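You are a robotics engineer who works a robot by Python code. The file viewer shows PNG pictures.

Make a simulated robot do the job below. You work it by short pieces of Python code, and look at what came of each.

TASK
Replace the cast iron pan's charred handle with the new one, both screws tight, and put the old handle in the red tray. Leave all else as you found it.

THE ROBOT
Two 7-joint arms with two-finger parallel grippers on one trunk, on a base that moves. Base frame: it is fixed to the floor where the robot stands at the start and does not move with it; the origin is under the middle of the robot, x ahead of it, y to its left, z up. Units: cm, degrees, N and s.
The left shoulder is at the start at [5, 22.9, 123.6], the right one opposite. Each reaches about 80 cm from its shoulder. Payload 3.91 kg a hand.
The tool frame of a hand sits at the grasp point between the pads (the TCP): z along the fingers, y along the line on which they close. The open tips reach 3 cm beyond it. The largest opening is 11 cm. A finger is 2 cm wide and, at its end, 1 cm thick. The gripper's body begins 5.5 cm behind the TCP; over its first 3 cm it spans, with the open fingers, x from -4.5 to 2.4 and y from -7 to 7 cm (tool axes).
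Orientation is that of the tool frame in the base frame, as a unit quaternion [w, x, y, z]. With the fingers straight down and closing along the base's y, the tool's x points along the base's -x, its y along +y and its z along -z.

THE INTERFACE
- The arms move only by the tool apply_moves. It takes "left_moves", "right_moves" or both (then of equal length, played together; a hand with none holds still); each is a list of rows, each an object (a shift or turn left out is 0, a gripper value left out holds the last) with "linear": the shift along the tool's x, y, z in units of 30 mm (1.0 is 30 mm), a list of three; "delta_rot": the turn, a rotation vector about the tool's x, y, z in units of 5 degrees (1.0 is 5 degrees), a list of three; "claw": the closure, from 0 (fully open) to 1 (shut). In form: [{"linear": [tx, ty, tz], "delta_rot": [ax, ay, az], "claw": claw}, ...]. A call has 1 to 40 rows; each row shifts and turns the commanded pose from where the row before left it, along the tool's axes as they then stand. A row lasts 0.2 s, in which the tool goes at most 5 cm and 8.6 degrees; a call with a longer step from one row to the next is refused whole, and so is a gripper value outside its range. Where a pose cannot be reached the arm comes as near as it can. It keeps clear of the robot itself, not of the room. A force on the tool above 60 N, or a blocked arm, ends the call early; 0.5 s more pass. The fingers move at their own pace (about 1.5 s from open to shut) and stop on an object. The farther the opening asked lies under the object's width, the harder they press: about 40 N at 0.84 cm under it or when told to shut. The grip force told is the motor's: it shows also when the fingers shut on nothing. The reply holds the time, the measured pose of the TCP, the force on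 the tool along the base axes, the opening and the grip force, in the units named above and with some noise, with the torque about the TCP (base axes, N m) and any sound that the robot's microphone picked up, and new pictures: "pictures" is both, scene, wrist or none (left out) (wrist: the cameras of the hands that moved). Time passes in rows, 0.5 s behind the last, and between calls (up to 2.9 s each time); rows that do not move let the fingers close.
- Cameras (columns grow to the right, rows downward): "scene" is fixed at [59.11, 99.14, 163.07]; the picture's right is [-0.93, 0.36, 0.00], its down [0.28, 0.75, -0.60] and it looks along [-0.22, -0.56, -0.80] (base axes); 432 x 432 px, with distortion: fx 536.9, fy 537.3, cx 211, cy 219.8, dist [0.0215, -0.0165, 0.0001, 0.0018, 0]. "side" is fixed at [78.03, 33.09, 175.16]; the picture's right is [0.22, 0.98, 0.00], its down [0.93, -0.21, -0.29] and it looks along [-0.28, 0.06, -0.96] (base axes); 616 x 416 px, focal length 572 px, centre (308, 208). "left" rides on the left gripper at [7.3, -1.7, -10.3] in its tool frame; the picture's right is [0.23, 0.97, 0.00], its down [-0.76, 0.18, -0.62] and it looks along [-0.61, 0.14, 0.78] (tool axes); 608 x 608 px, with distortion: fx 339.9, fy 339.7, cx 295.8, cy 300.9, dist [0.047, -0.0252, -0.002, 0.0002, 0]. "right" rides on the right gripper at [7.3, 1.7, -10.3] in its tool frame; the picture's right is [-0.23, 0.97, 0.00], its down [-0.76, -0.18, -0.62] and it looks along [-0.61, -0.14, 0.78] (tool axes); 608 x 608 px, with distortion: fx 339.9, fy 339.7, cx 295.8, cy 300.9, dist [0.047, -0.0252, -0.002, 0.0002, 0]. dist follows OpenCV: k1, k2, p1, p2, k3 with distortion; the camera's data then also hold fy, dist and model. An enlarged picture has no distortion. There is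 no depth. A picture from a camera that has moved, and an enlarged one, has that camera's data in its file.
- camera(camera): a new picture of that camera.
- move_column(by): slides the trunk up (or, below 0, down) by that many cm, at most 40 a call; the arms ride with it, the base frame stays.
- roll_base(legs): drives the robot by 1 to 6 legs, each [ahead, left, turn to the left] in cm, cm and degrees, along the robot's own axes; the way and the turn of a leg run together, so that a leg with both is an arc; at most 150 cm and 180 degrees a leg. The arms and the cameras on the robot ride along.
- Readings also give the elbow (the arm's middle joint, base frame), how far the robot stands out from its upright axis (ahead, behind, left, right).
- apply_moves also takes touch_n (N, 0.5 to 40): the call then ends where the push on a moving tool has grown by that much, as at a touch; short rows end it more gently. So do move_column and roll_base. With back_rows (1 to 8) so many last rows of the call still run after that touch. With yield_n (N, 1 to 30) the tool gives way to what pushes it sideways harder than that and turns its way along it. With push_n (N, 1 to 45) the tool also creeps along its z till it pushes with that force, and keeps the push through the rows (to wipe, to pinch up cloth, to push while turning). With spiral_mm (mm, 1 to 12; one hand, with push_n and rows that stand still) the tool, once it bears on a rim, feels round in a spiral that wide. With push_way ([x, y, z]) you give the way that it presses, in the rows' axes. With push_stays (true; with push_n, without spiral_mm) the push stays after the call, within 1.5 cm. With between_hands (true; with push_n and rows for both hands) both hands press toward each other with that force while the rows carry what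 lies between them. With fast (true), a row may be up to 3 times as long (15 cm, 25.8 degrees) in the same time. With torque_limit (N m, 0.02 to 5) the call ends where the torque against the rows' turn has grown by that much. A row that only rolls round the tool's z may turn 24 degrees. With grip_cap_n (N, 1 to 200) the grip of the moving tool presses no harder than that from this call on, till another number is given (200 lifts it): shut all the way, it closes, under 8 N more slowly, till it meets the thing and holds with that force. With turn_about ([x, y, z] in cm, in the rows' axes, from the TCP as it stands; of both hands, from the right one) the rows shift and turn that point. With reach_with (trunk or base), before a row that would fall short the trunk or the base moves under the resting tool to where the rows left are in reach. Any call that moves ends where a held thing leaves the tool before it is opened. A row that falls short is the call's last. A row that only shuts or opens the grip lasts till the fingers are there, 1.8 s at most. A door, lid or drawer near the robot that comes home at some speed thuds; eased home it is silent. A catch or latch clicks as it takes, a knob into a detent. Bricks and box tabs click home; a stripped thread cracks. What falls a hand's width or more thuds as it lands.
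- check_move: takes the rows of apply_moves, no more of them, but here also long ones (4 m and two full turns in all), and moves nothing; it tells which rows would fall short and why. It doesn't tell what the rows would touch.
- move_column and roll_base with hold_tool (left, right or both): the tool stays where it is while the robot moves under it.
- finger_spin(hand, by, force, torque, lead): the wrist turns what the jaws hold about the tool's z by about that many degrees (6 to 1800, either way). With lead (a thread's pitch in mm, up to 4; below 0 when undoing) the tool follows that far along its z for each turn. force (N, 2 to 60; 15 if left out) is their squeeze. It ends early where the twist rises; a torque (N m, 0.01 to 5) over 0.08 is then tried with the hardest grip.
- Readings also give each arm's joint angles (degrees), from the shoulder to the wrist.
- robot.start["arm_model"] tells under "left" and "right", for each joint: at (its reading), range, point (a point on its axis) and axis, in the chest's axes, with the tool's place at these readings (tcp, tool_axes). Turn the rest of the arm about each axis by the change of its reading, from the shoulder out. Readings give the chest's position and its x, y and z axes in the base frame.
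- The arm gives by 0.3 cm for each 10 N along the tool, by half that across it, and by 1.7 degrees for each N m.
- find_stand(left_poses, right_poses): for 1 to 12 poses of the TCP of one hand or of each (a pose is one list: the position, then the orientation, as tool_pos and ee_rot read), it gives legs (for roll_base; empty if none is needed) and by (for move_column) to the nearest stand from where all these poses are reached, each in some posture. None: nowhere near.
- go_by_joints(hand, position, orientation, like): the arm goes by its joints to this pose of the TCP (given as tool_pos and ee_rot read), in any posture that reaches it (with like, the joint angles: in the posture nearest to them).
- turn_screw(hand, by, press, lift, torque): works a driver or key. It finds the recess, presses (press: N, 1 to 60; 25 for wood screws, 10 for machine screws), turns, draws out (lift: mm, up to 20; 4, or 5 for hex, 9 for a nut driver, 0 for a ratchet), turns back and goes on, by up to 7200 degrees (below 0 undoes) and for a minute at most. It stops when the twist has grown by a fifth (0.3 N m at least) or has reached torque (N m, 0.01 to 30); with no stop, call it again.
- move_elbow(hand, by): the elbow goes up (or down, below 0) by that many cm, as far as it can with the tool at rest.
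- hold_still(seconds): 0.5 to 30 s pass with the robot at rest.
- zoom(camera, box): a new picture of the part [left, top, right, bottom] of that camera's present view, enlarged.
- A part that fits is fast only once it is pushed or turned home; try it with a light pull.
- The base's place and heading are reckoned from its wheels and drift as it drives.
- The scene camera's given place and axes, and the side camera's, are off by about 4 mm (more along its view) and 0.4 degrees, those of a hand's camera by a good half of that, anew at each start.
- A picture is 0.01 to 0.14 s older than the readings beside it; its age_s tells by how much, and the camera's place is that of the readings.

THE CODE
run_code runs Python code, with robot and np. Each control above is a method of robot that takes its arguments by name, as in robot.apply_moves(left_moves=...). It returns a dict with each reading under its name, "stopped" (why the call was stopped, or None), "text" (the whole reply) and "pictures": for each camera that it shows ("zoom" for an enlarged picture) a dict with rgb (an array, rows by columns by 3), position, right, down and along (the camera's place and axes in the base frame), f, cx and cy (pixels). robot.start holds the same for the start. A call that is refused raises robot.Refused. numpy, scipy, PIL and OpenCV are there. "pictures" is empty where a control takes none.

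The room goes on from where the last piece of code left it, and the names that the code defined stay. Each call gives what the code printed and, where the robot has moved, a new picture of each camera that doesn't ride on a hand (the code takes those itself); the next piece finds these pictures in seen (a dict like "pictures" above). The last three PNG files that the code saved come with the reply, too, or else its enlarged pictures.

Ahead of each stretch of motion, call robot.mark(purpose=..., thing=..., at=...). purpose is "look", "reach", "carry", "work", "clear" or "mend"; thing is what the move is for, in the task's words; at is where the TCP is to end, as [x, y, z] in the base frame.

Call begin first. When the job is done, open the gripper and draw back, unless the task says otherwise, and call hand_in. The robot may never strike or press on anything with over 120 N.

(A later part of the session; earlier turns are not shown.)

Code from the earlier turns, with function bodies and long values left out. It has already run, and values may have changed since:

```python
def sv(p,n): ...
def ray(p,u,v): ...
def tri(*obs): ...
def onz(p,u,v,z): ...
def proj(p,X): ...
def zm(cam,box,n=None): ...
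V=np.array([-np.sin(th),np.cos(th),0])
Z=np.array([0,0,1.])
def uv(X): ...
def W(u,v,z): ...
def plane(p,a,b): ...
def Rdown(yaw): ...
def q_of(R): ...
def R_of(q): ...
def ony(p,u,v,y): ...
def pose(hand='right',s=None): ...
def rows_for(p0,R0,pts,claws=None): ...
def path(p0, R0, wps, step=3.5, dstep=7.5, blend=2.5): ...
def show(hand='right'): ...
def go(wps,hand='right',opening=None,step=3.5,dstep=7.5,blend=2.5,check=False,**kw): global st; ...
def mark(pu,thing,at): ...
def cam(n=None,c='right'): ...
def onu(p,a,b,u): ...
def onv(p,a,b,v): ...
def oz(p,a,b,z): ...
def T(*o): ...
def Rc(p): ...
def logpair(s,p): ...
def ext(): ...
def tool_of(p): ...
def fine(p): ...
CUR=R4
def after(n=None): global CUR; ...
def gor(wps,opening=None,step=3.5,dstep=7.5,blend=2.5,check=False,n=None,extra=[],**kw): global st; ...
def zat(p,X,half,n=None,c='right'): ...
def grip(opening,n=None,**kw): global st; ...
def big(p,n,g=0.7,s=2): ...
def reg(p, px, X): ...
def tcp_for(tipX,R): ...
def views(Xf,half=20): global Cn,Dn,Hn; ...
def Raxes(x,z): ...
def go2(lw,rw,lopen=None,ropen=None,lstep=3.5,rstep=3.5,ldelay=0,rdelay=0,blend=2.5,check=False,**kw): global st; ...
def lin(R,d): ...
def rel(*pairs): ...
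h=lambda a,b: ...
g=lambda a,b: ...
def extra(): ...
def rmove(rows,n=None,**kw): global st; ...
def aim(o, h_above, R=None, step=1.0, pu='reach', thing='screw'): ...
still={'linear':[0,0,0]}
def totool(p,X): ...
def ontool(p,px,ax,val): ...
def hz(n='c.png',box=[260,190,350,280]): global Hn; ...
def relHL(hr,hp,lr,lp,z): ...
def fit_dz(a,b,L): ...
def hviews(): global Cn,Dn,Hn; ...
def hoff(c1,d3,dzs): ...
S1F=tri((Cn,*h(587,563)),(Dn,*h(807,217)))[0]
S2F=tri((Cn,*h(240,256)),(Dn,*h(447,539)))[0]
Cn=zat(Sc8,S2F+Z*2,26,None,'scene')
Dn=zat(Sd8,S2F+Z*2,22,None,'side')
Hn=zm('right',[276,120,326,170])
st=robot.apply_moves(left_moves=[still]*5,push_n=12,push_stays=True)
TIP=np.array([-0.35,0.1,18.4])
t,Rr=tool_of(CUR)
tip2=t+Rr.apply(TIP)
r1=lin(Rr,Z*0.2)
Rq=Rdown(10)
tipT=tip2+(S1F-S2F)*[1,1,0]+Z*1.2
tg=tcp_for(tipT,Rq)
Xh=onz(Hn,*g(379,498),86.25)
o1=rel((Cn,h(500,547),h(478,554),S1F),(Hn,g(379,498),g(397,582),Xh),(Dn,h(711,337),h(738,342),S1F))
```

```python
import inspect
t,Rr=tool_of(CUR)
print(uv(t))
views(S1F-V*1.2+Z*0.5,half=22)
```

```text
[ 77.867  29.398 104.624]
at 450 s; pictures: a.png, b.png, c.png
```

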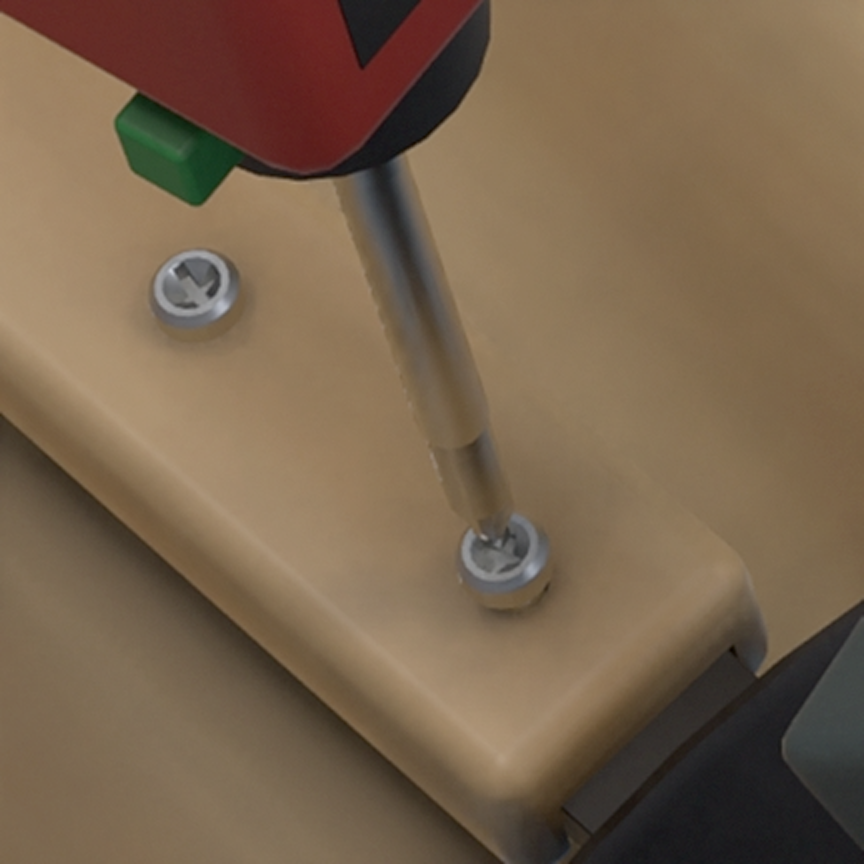

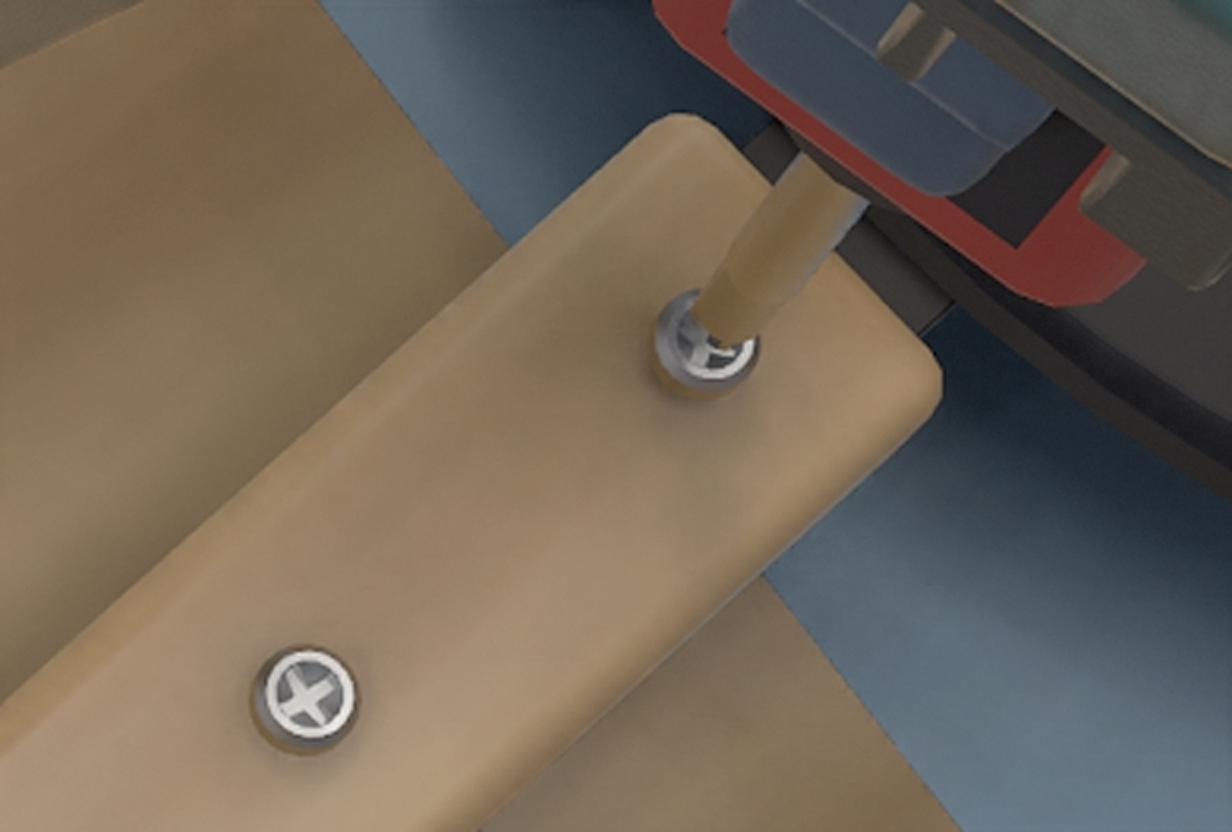

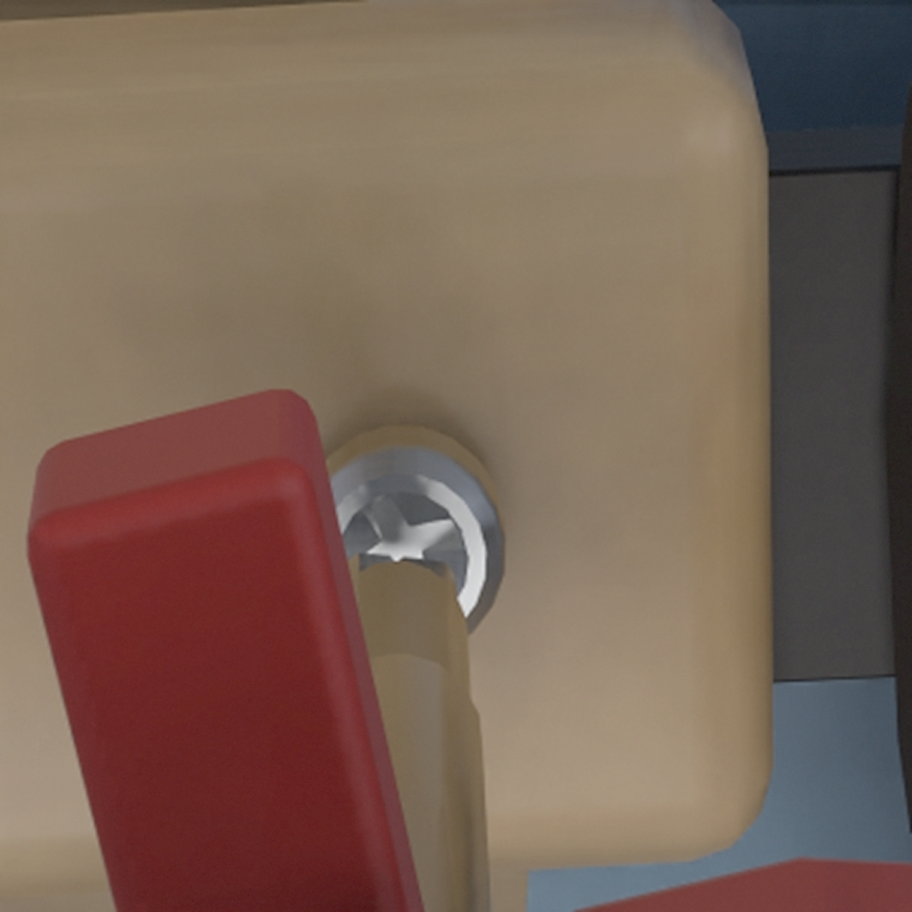

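```python
t,Rr=tool_of(CUR)
mark('work','screw',t-Z*0.85)
rmove([lin(Rr,-Z*0.1)]*8,touch_n=3)
views(S1F-V*1.2+Z*0.5,half=22)
```

```text
['t: 452.6', "right joints allow a turn about the tool's z of: [290.0, -50.0]", "stopped in row 8 (right hand): the force on the tool changed by as much as was asked; the commanded pose now lies on the row's line, as far along as the tool got"]
t 452.6 stop stopped in row 8 (right hand): the force on the tool changed by as much as was asked; the commanded pose now lies on the row's line, as far along as the tool got | uvz [ 77.965  29.491 104.29 ] yaw 16.6 lean [ 0.33 -0.24] F [-0.3  0.7 -1.6] M [-0.07, -0.09, 0.0] open 4.17 grip 38.1 J [87.1, 11.4, -86.5, 75.9, -93.7, 92.3, -116.9] elb [ 71.   0. 122.]
fine [ 77.973  29.549 104.141] yaw 16.61 lean [ 0.2  -0.08]
at 453 s; pictures: scene, side, a.png, b.png, c.png
```

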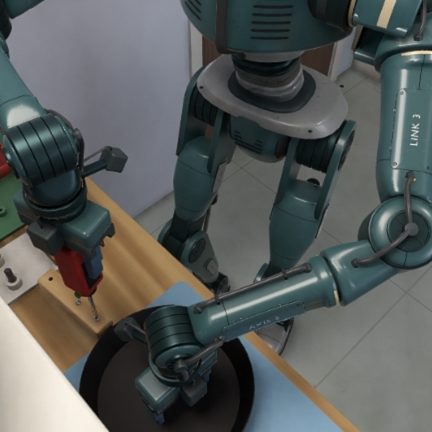

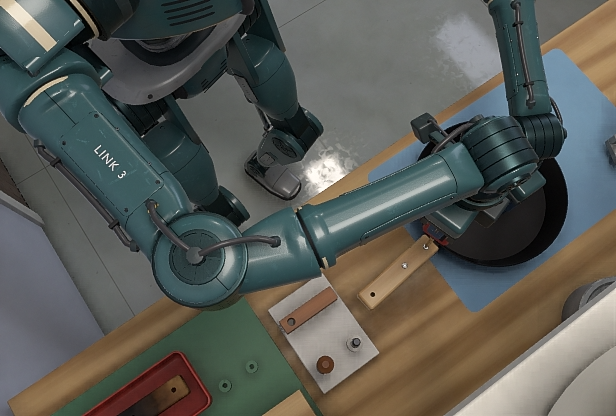

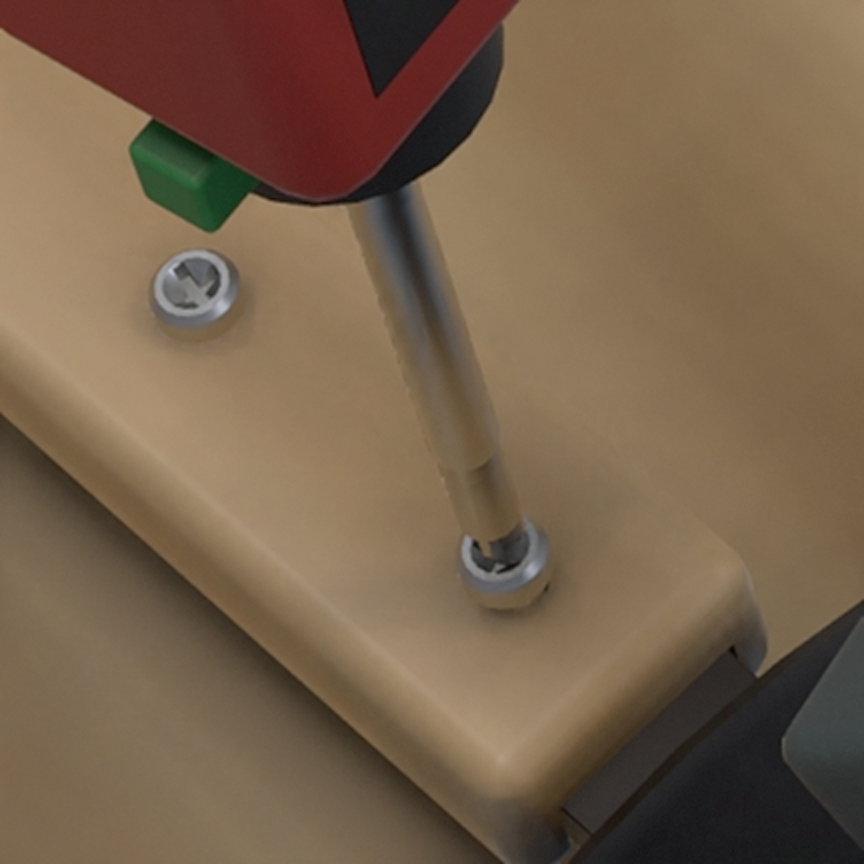

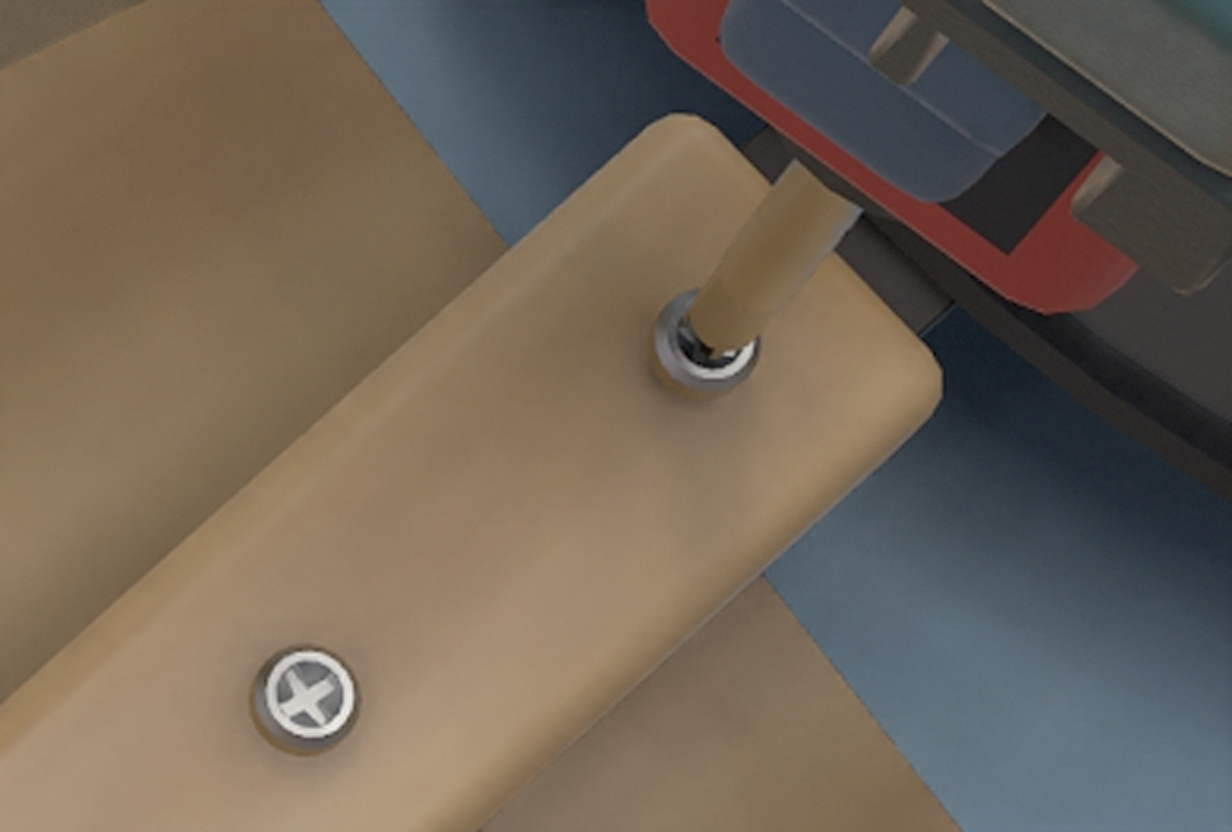

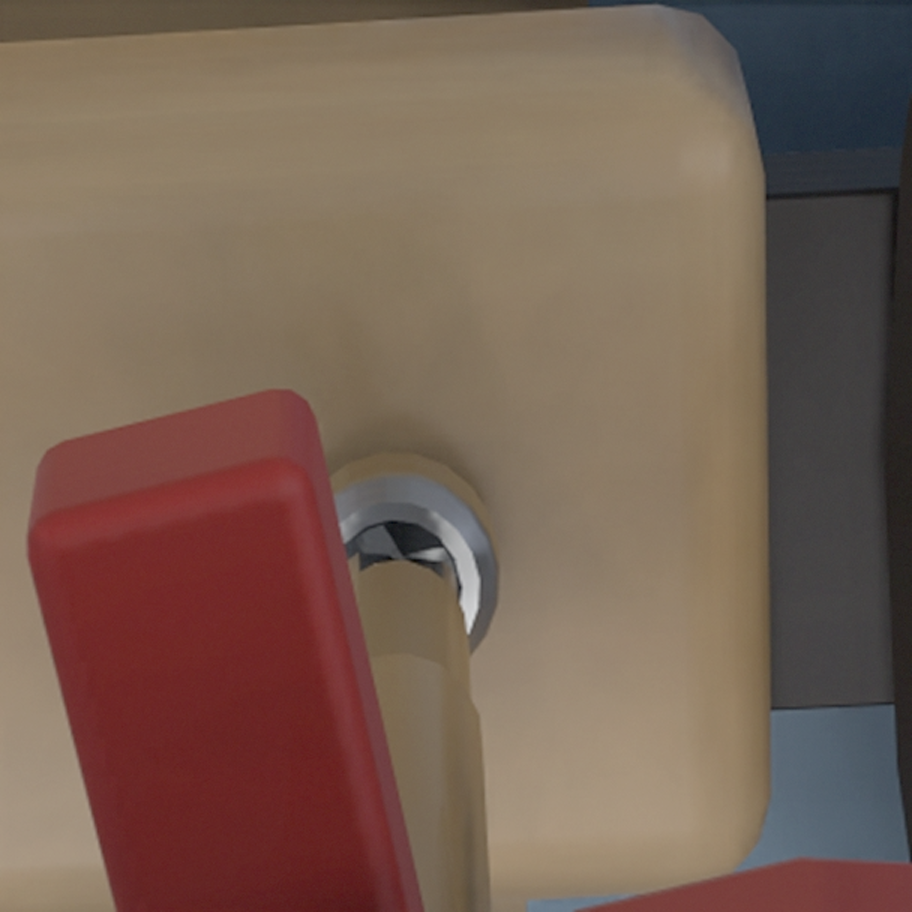

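```python
t,Rr=tool_of(CUR)
mark('work','screw',t-Z*0.4)
rmove([still]*20,push_n=13)
views(S1F-V*1.2+Z*0.5,half=22)
```

```text
['t: 456.9', "right joints allow a turn about the tool's z of: [290.0, -50.0]"]
t 456.9 stop None | uvz [ 77.904  29.581 103.84 ] yaw 18.0 lean [ 0.45 -0.36] F [1.1 1.9 9.6] M [-0.38, -0.12, 0.66] open 4.17 grip 37.7 J [86.8, 11.1, -86.9, 75.7, -94.1, 92.0, -118.1] elb [ 71.   1. 122.]
fine [ 77.858  29.596 103.753] yaw 18.04 lean [ 0.47 -0.41]
at 457 s; pictures: scene, side, a.png, b.png, c.png
```

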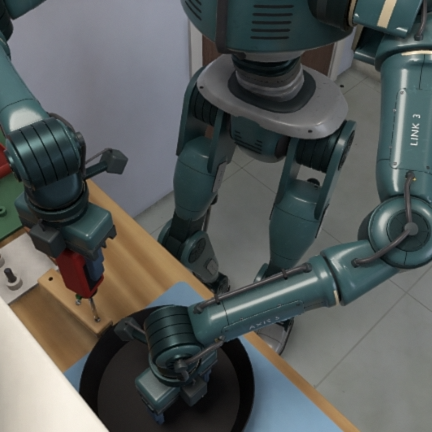

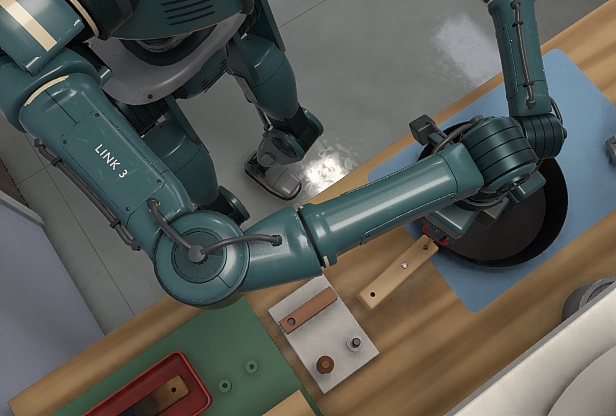

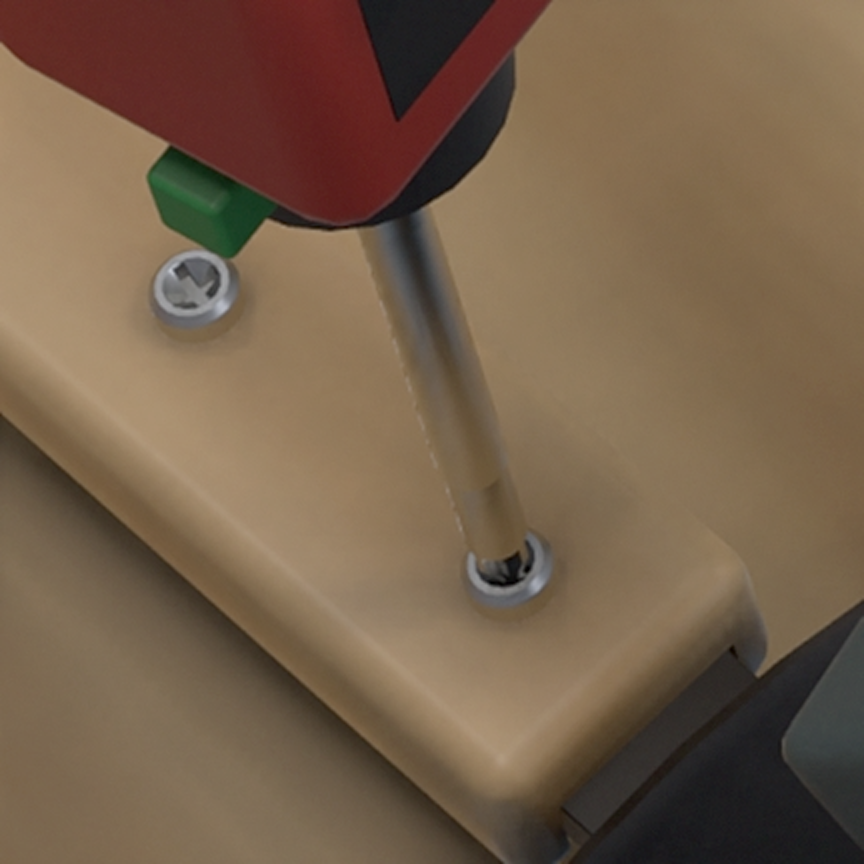

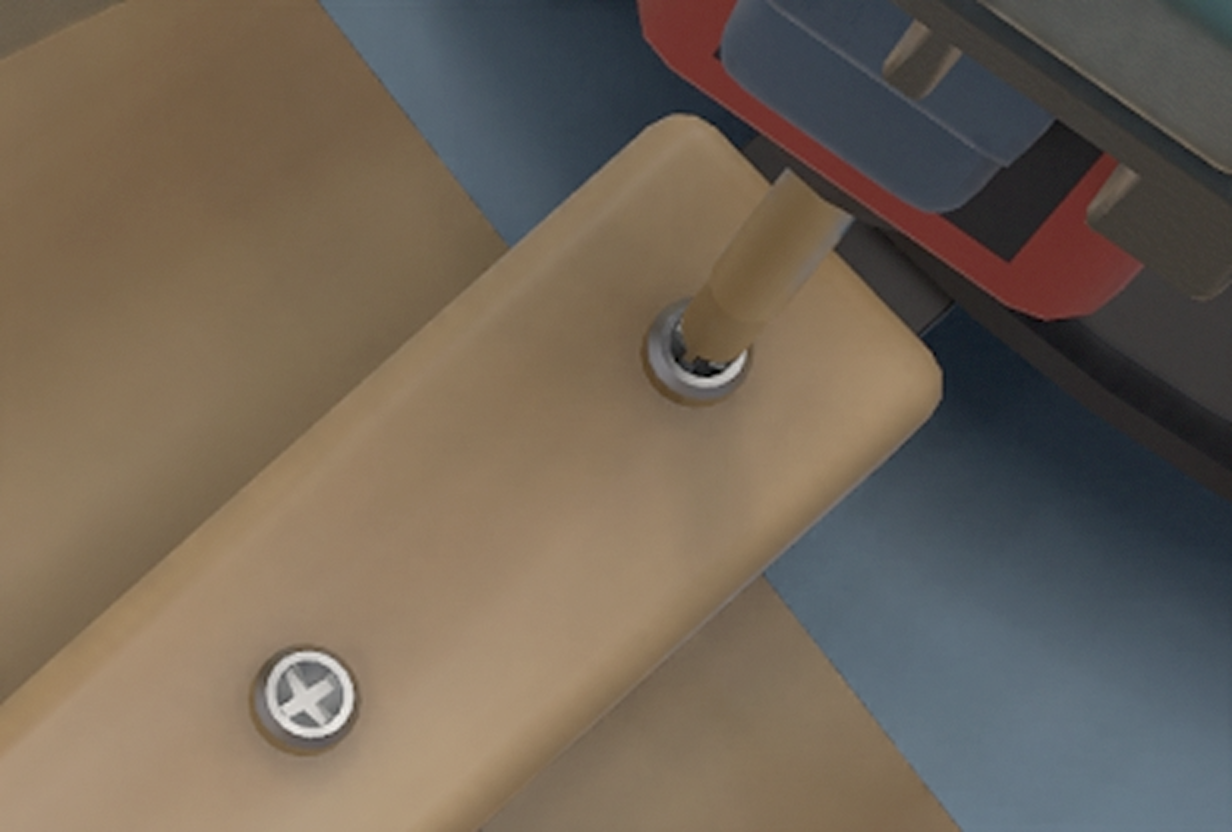

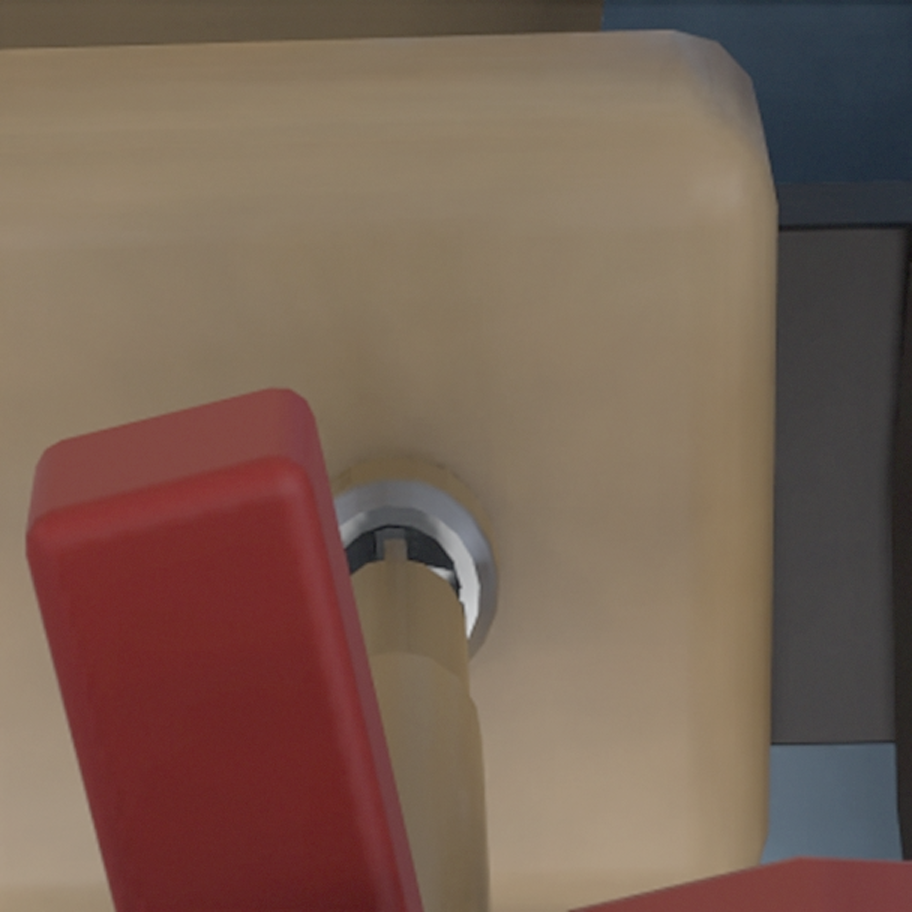

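```python
print(st['text'])
r=robot.camera(camera='right')
print(r['text'])
```

```text
t: 456.9
left_tool_pos: [53.05, 71.56, 83.44]
left_ee_rot: [-0.001, 0.829, -0.56, 0.0]
left_wrist_force: [-1.2, -0.3, 12.6]
left_mean force: [-0.9, 0.15, 12.1]
left_still pressing with: 12
left_moment: [-0.02, 0.0, 0.02]
left_opening: 7.99
left_grip_force: 0.0
left_joint angles: [60.4, 24.6, -79.2, 66.6, 66.1, -77.7, 116.5]
left_elbow: [23.97, 72.17, 109.54]
right_tool_pos: [61.15, 56.61, 103.84]
right_ee_rot: [0.004, -0.342, 0.94, -0.003]
right_wrist_force: [0.3, 2.2, 9.6]
right_mean force: [-0.02, -0.83, 8.3]
right_moment: [-0.38, -0.12, 0.66]
right_opening: 4.17
right_grip_force: 37.7
right_joint angles: [86.8, 11.1, -86.9, 75.7, -94.1, 92.0, -118.1]
right_elbow: [65.29, 27.05, 121.94]
right joints allow a turn about the tool's z of: [290.0, -50.0]
trunk travel left (down, up): [-45.6, 4.7]
robot x, y, heading: [20.91, 26.32, 37.4]
stands out: [59.2, 29.5, 40.9, 33.0]
chest position: [20.32, 26.51, 123.65]
chest axes: [[0.794, 0.6079, 0.0019], [-0.6079, 0.794, 0.0], [-0.0015, -0.0011, 1.0]]
taken
at 457 s; pictures: none, as the robot has not moved
```

```python
t,Rr=tool_of(CUR)
mark('work','screw',t)
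rmove([still]*8,push_n=14)
print(st['text'])
views(S1F-V*1.2+Z*0.5,half=22)
```

```text
['t: 458.9', "right joints allow a turn about the tool's z of: [290.0, -50.0]"]
t 458.9 stop None | uvz [ 77.833  29.458 103.9  ] yaw 17.5 lean [ 0.57 -0.02] F [ 0.2 -1.6 10.5] M [-0.15, -0.06, 0.32] open 4.17 grip 37.6 J [86.7, 11.5, -86.8, 76.2, -94.2, 91.7, -117.6] elb [ 70.   0. 122.]
fine [ 77.913  29.443 103.797] yaw 17.48 lean [ 0.47 -0.08]
t: 458.9
left_tool_pos: [53.06, 71.56, 83.44]
left_ee_rot: [-0.001, 0.829, -0.56, 0.0]
left_wrist_force: [-0.2, -0.4, 10.8]
left_mean force: [-0.85, 0.56, 11.71]
left_still pressing with: 12
left_moment: [-0.13, 0.19, 0.0]
left_opening: 7.99
left_grip_force: 0.1
left_joint angles: [60.4, 24.6, -79.2, 66.6, 66.1, -77.7, 116.5]
left_elbow: [23.97, 72.17, 109.54]
right_tool_pos: [61.13, 56.47, 103.9]
right_ee_rot: [0.005, -0.338, 0.941, 0.0]
right_wrist_force: [0.8, -1.4, 10.5]
right_mean force: [0.48, -0.87, 10.94]
right_moment: [-0.15, -0.06, 0.32]
right_opening: 4.17
right_grip_force: 37.6
right_joint angles: [86.7, 11.5, -86.8, 76.2, -94.2, 91.7, -117.6]
right_elbow: [65.18, 26.79, 121.87]
right joints allow a turn about the tool's z of: [290.0, -50.0]
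trunk travel left (down, up): [-45.6, 4.7]
robot x, y, heading: [20.91, 26.32, 37.4]
stands out: [59.2, 29.5, 40.8, 33.3]
chest position: [20.32, 26.48, 123.65]
chest axes: [[0.7941, 0.6078, 0.002], [-0.6078, 0.7941, 0.0003], [-0.0014, -0.0015, 1.0]]
at 459 s; pictures: scene, side, a.png, b.png, c.png
```

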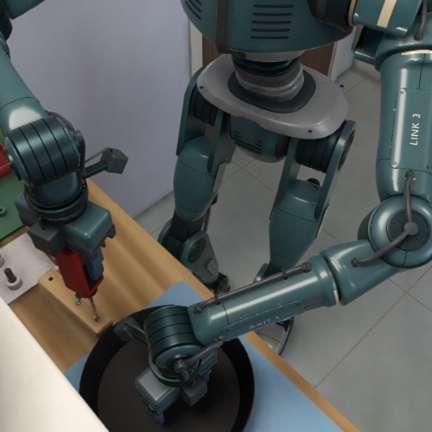

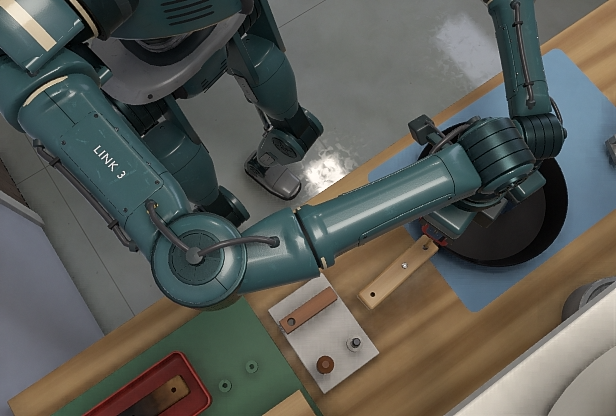

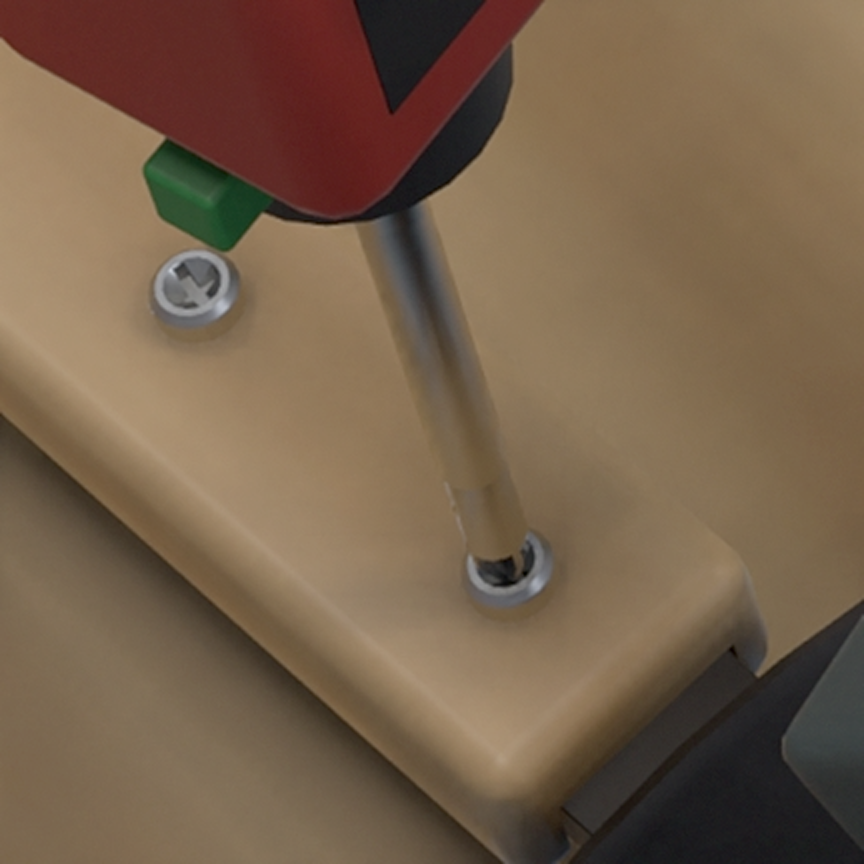

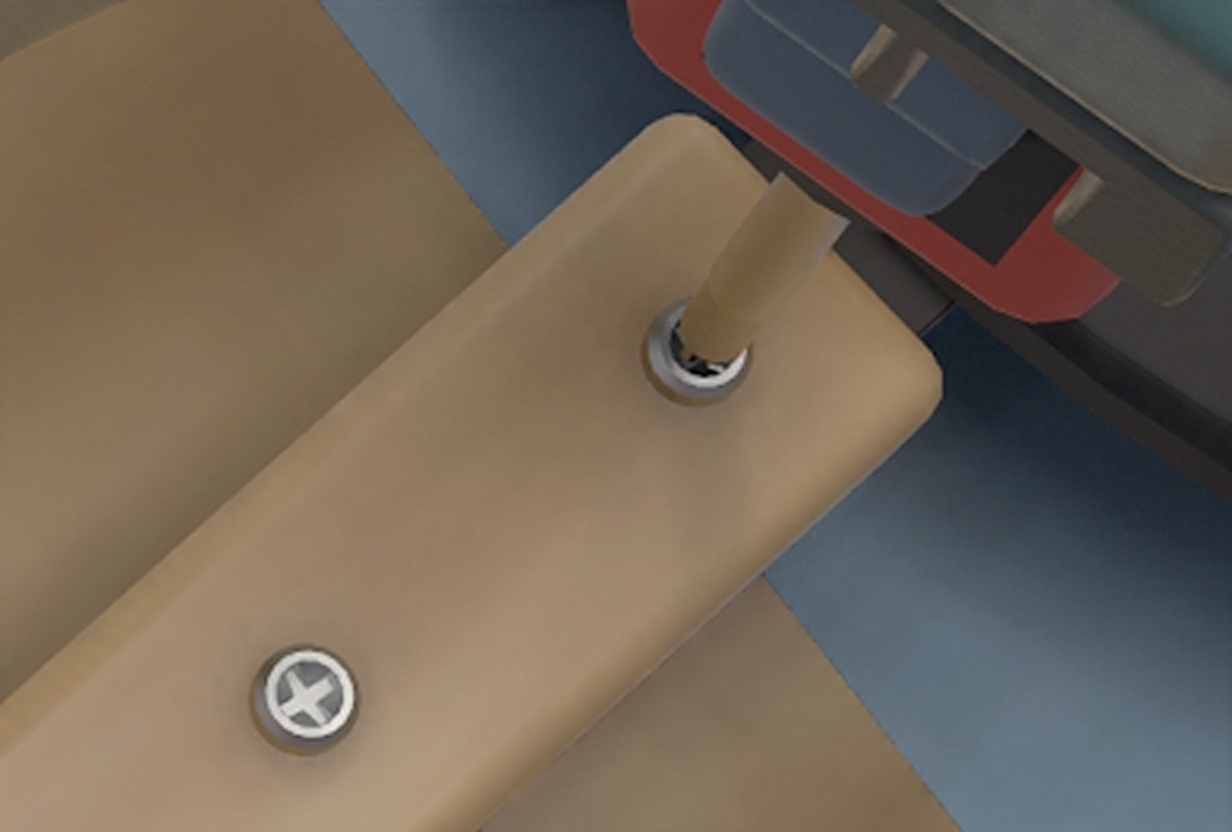

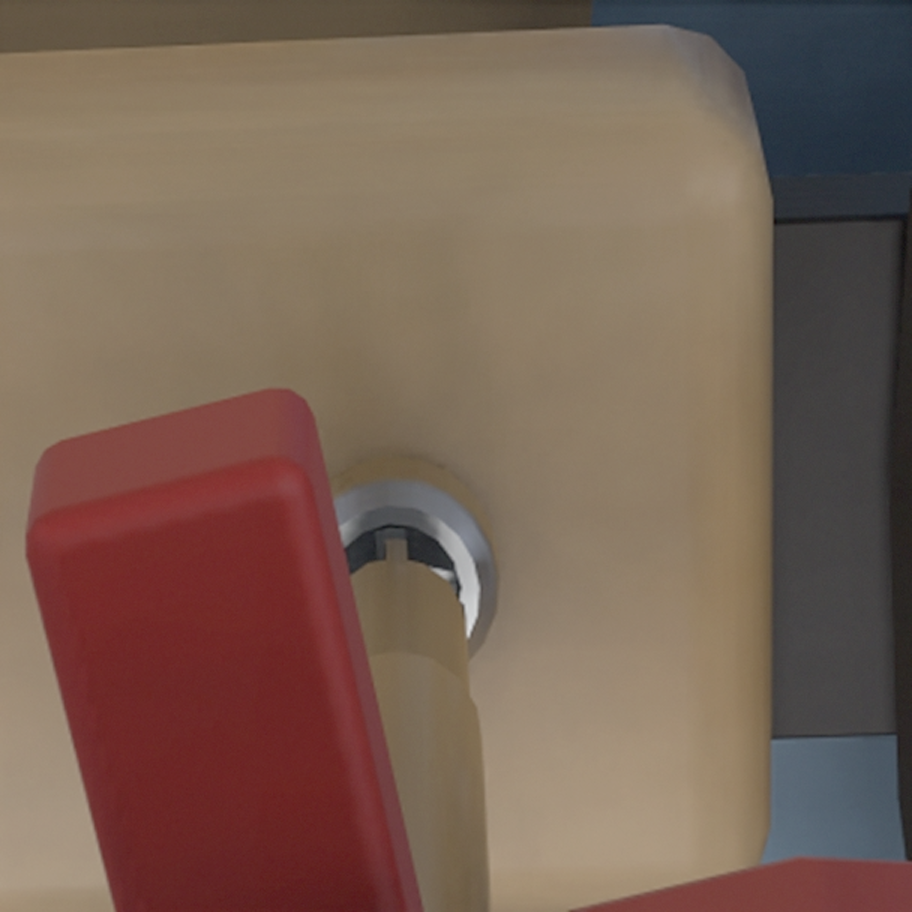

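```python
t,Rr=tool_of(CUR)
mark('work','screw',t)
r1=lin(Rr,Z*0.2);r1['delta_rot']=[0,0,-0.12]
rmove([lin(Rr,Z*0.2),r1,still,still])
print([l for l in st['text'].split('\n') if 'right_mean' in l or 'right_moment' in l])
```

```text
['t: 459.7', "right joints allow a turn about the tool's z of: [290.0, -50.0]"]
t 459.7 stop None | uvz [ 77.872  29.421 103.85 ] yaw 17.7 lean [0.59 0.44] F [ 0.6 -0.8  4. ] M [-0.06, -0.16, 0.1] open 4.17 grip 37.1 J [86.7, 12.0, -86.7, 76.7, -94.1, 91.4, -117.7] elb [ 71.   0. 122.]
fine [ 77.899  29.416 103.76 ] yaw 17.69 lean [0.45 0.32]
['right_mean force: [0.54, 0.05, 2.91]', 'right_moment: [-0.06, -0.16, 0.1]']
at 460 s; pictures: scene, side
```

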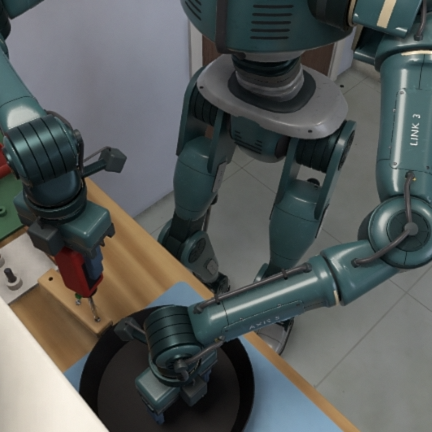

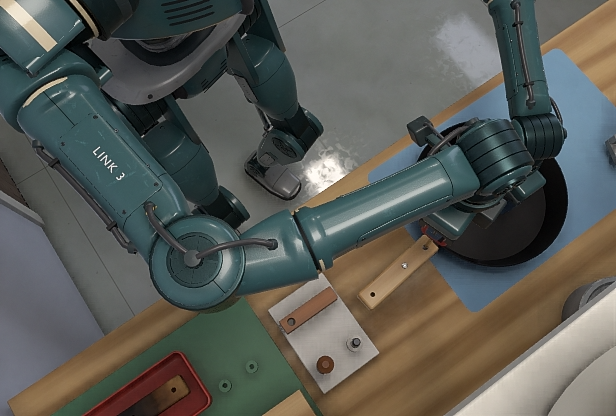

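```python
t,Rr=tool_of(CUR)
rmove([lin(Rr,Z*0.22),still,still])
print([l for l in st['text'].split('\n') if 'right_mean' in l or 'right_moment' in l])
Hn=zm('right',[276,120,326,170]);big(Hn,'c.png',0.6,1.5)
```

```text
['t: 460.4', "right joints allow a turn about the tool's z of: [290.0, -50.0]"]
t 460.4 stop None | uvz [ 77.892  29.445 103.86 ] yaw 17.5 lean [0.47 0.21] F [0.8 0.2 0.7] M [0.0, -0.11, 0.12] open 4.17 grip 37.9 J [86.7, 11.9, -86.7, 76.6, -94.1, 91.5, -117.7] elb [ 71.   0. 122.]
fine [ 77.869  29.378 103.826] yaw 17.71 lean [0.33 0.37]
['right_mean force: [0.88, -0.53, 0.48]', 'right_moment: [0.0, -0.11, 0.12]']
at 460 s; pictures: scene, side, c.png
```

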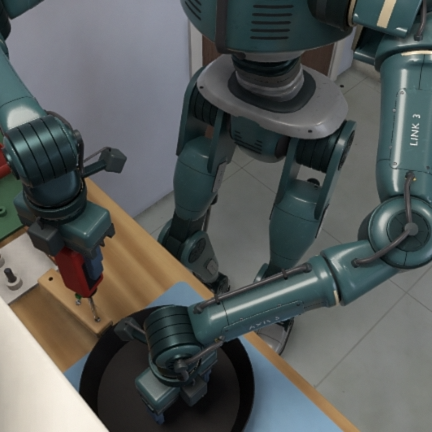

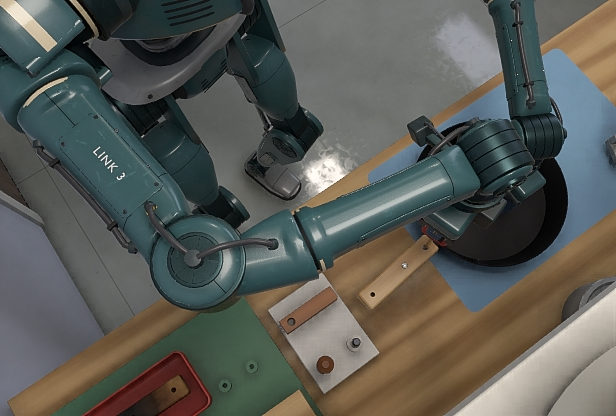

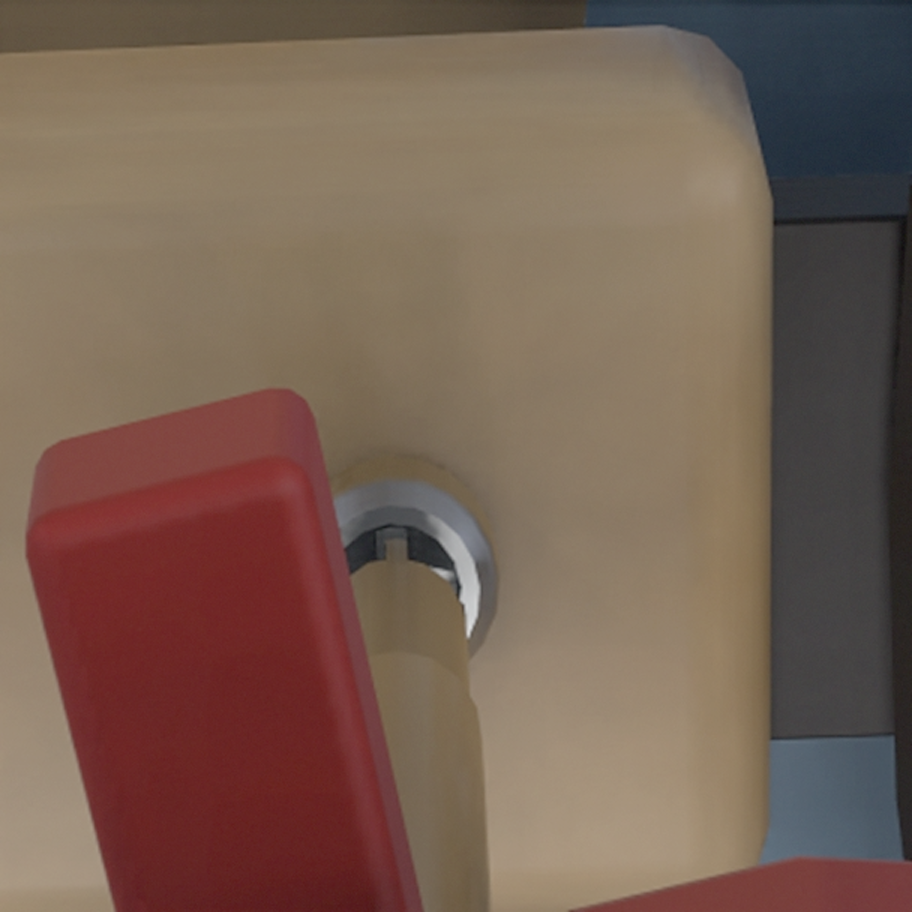

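```python
t,Rr=tool_of(CUR)
rmove([lin(Rr,Z*0.25),still,still])
print([l for l in st['text'].split('\n') if 'right_mean' in l or 'right_moment' in l])
t2,_=tool_of(CUR)
if uv(t2)[2]<104.05:
    rmove([still]*12,push_n=14)
    print(st['text'])
views(S1F-V*1.2+Z*0.5,half=22)
```

```text
['t: 461.2', "right joints allow a turn about the tool's z of: [290.0, -50.0]"]
t 461.2 stop None | uvz [ 78.033  29.421 103.8  ] yaw 17.6 lean [0.13 0.34] F [ 0.4  1.  -7.1] M [-0.03, -0.04, 0.14] open 4.17 grip 37.5 J [86.7, 12.0, -86.5, 76.4, -93.8, 91.6, -117.9] elb [ 71.   0. 122.]
fine [ 78.065  29.404 103.843] yaw 17.65 lean [0.16 0.4 ]
['right_mean force: [-0.3, 0.29, -6.16]', 'right_moment: [-0.03, -0.04, 0.14]']
['t: 463.8', "right joints allow a turn about the tool's z of: [290.0, -50.0]", 'heard: click']
t 463.8 stop None | uvz [ 77.775  29.395 103.87 ] yaw 18.2 lean [0.35 0.1 ] F [ 0.5 -1.2  9.9] M [-0.25, -0.09, 0.43] open 4.17 grip 37.6 J [86.7, 11.7, -86.7, 76.2, -94.1, 91.6, -118.4] elb [ 70.   0. 122.]
fine [ 77.944  29.4   103.835] yaw 18.12 lean [0.35 0.13]
t: 463.8
left_tool_pos: [53.05, 71.55, 83.44]
left_ee_rot: [-0.001, 0.829, -0.56, 0.0]
left_wrist_force: [0.1, 1.6, 11.3]
left_mean force: [0.43, 1.63, 11.36]
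left_still pressing with: 12
left_moment: [-0.08, 0.18, -0.06]
left_opening: 7.99
left_grip_force: 0.1
left_joint angles: [60.4, 24.7, -79.1, 66.7, 66.0, -77.8, 116.6]
left_elbow: [23.74, 72.24, 109.75]
right_tool_pos: [61.1, 56.39, 103.87]
right_ee_rot: [0.003, -0.344, 0.939, 0.001]
right_wrist_force: [0.9, -0.9, 9.9]
right_mean force: [0.09, -1.87, 9.9]
right_moment: [-0.25, -0.09, 0.43]
right_opening: 4.17
right_grip_force: 37.6
right_joint angles: [86.7, 11.7, -86.7, 76.2, -94.1, 91.6, -118.4]
right_elbow: [65.28, 26.6, 122.01]
right joints allow a turn about the tool's z of: [290.0, -50.0]
trunk travel left (down, up): [-45.6, 4.7]
robot x, y, heading: [20.92, 26.32, 37.4]
stands out: [59.2, 29.5, 40.9, 33.4]
chest position: [20.38, 26.51, 123.52]
chest axes: [[0.7941, 0.6078, 0.0017], [-0.6078, 0.7941, 0.0003], [-0.0012, -0.0013, 1.0]]
heard: click
at 464 s; pictures: scene, side, a.png, b.png, c.png
```

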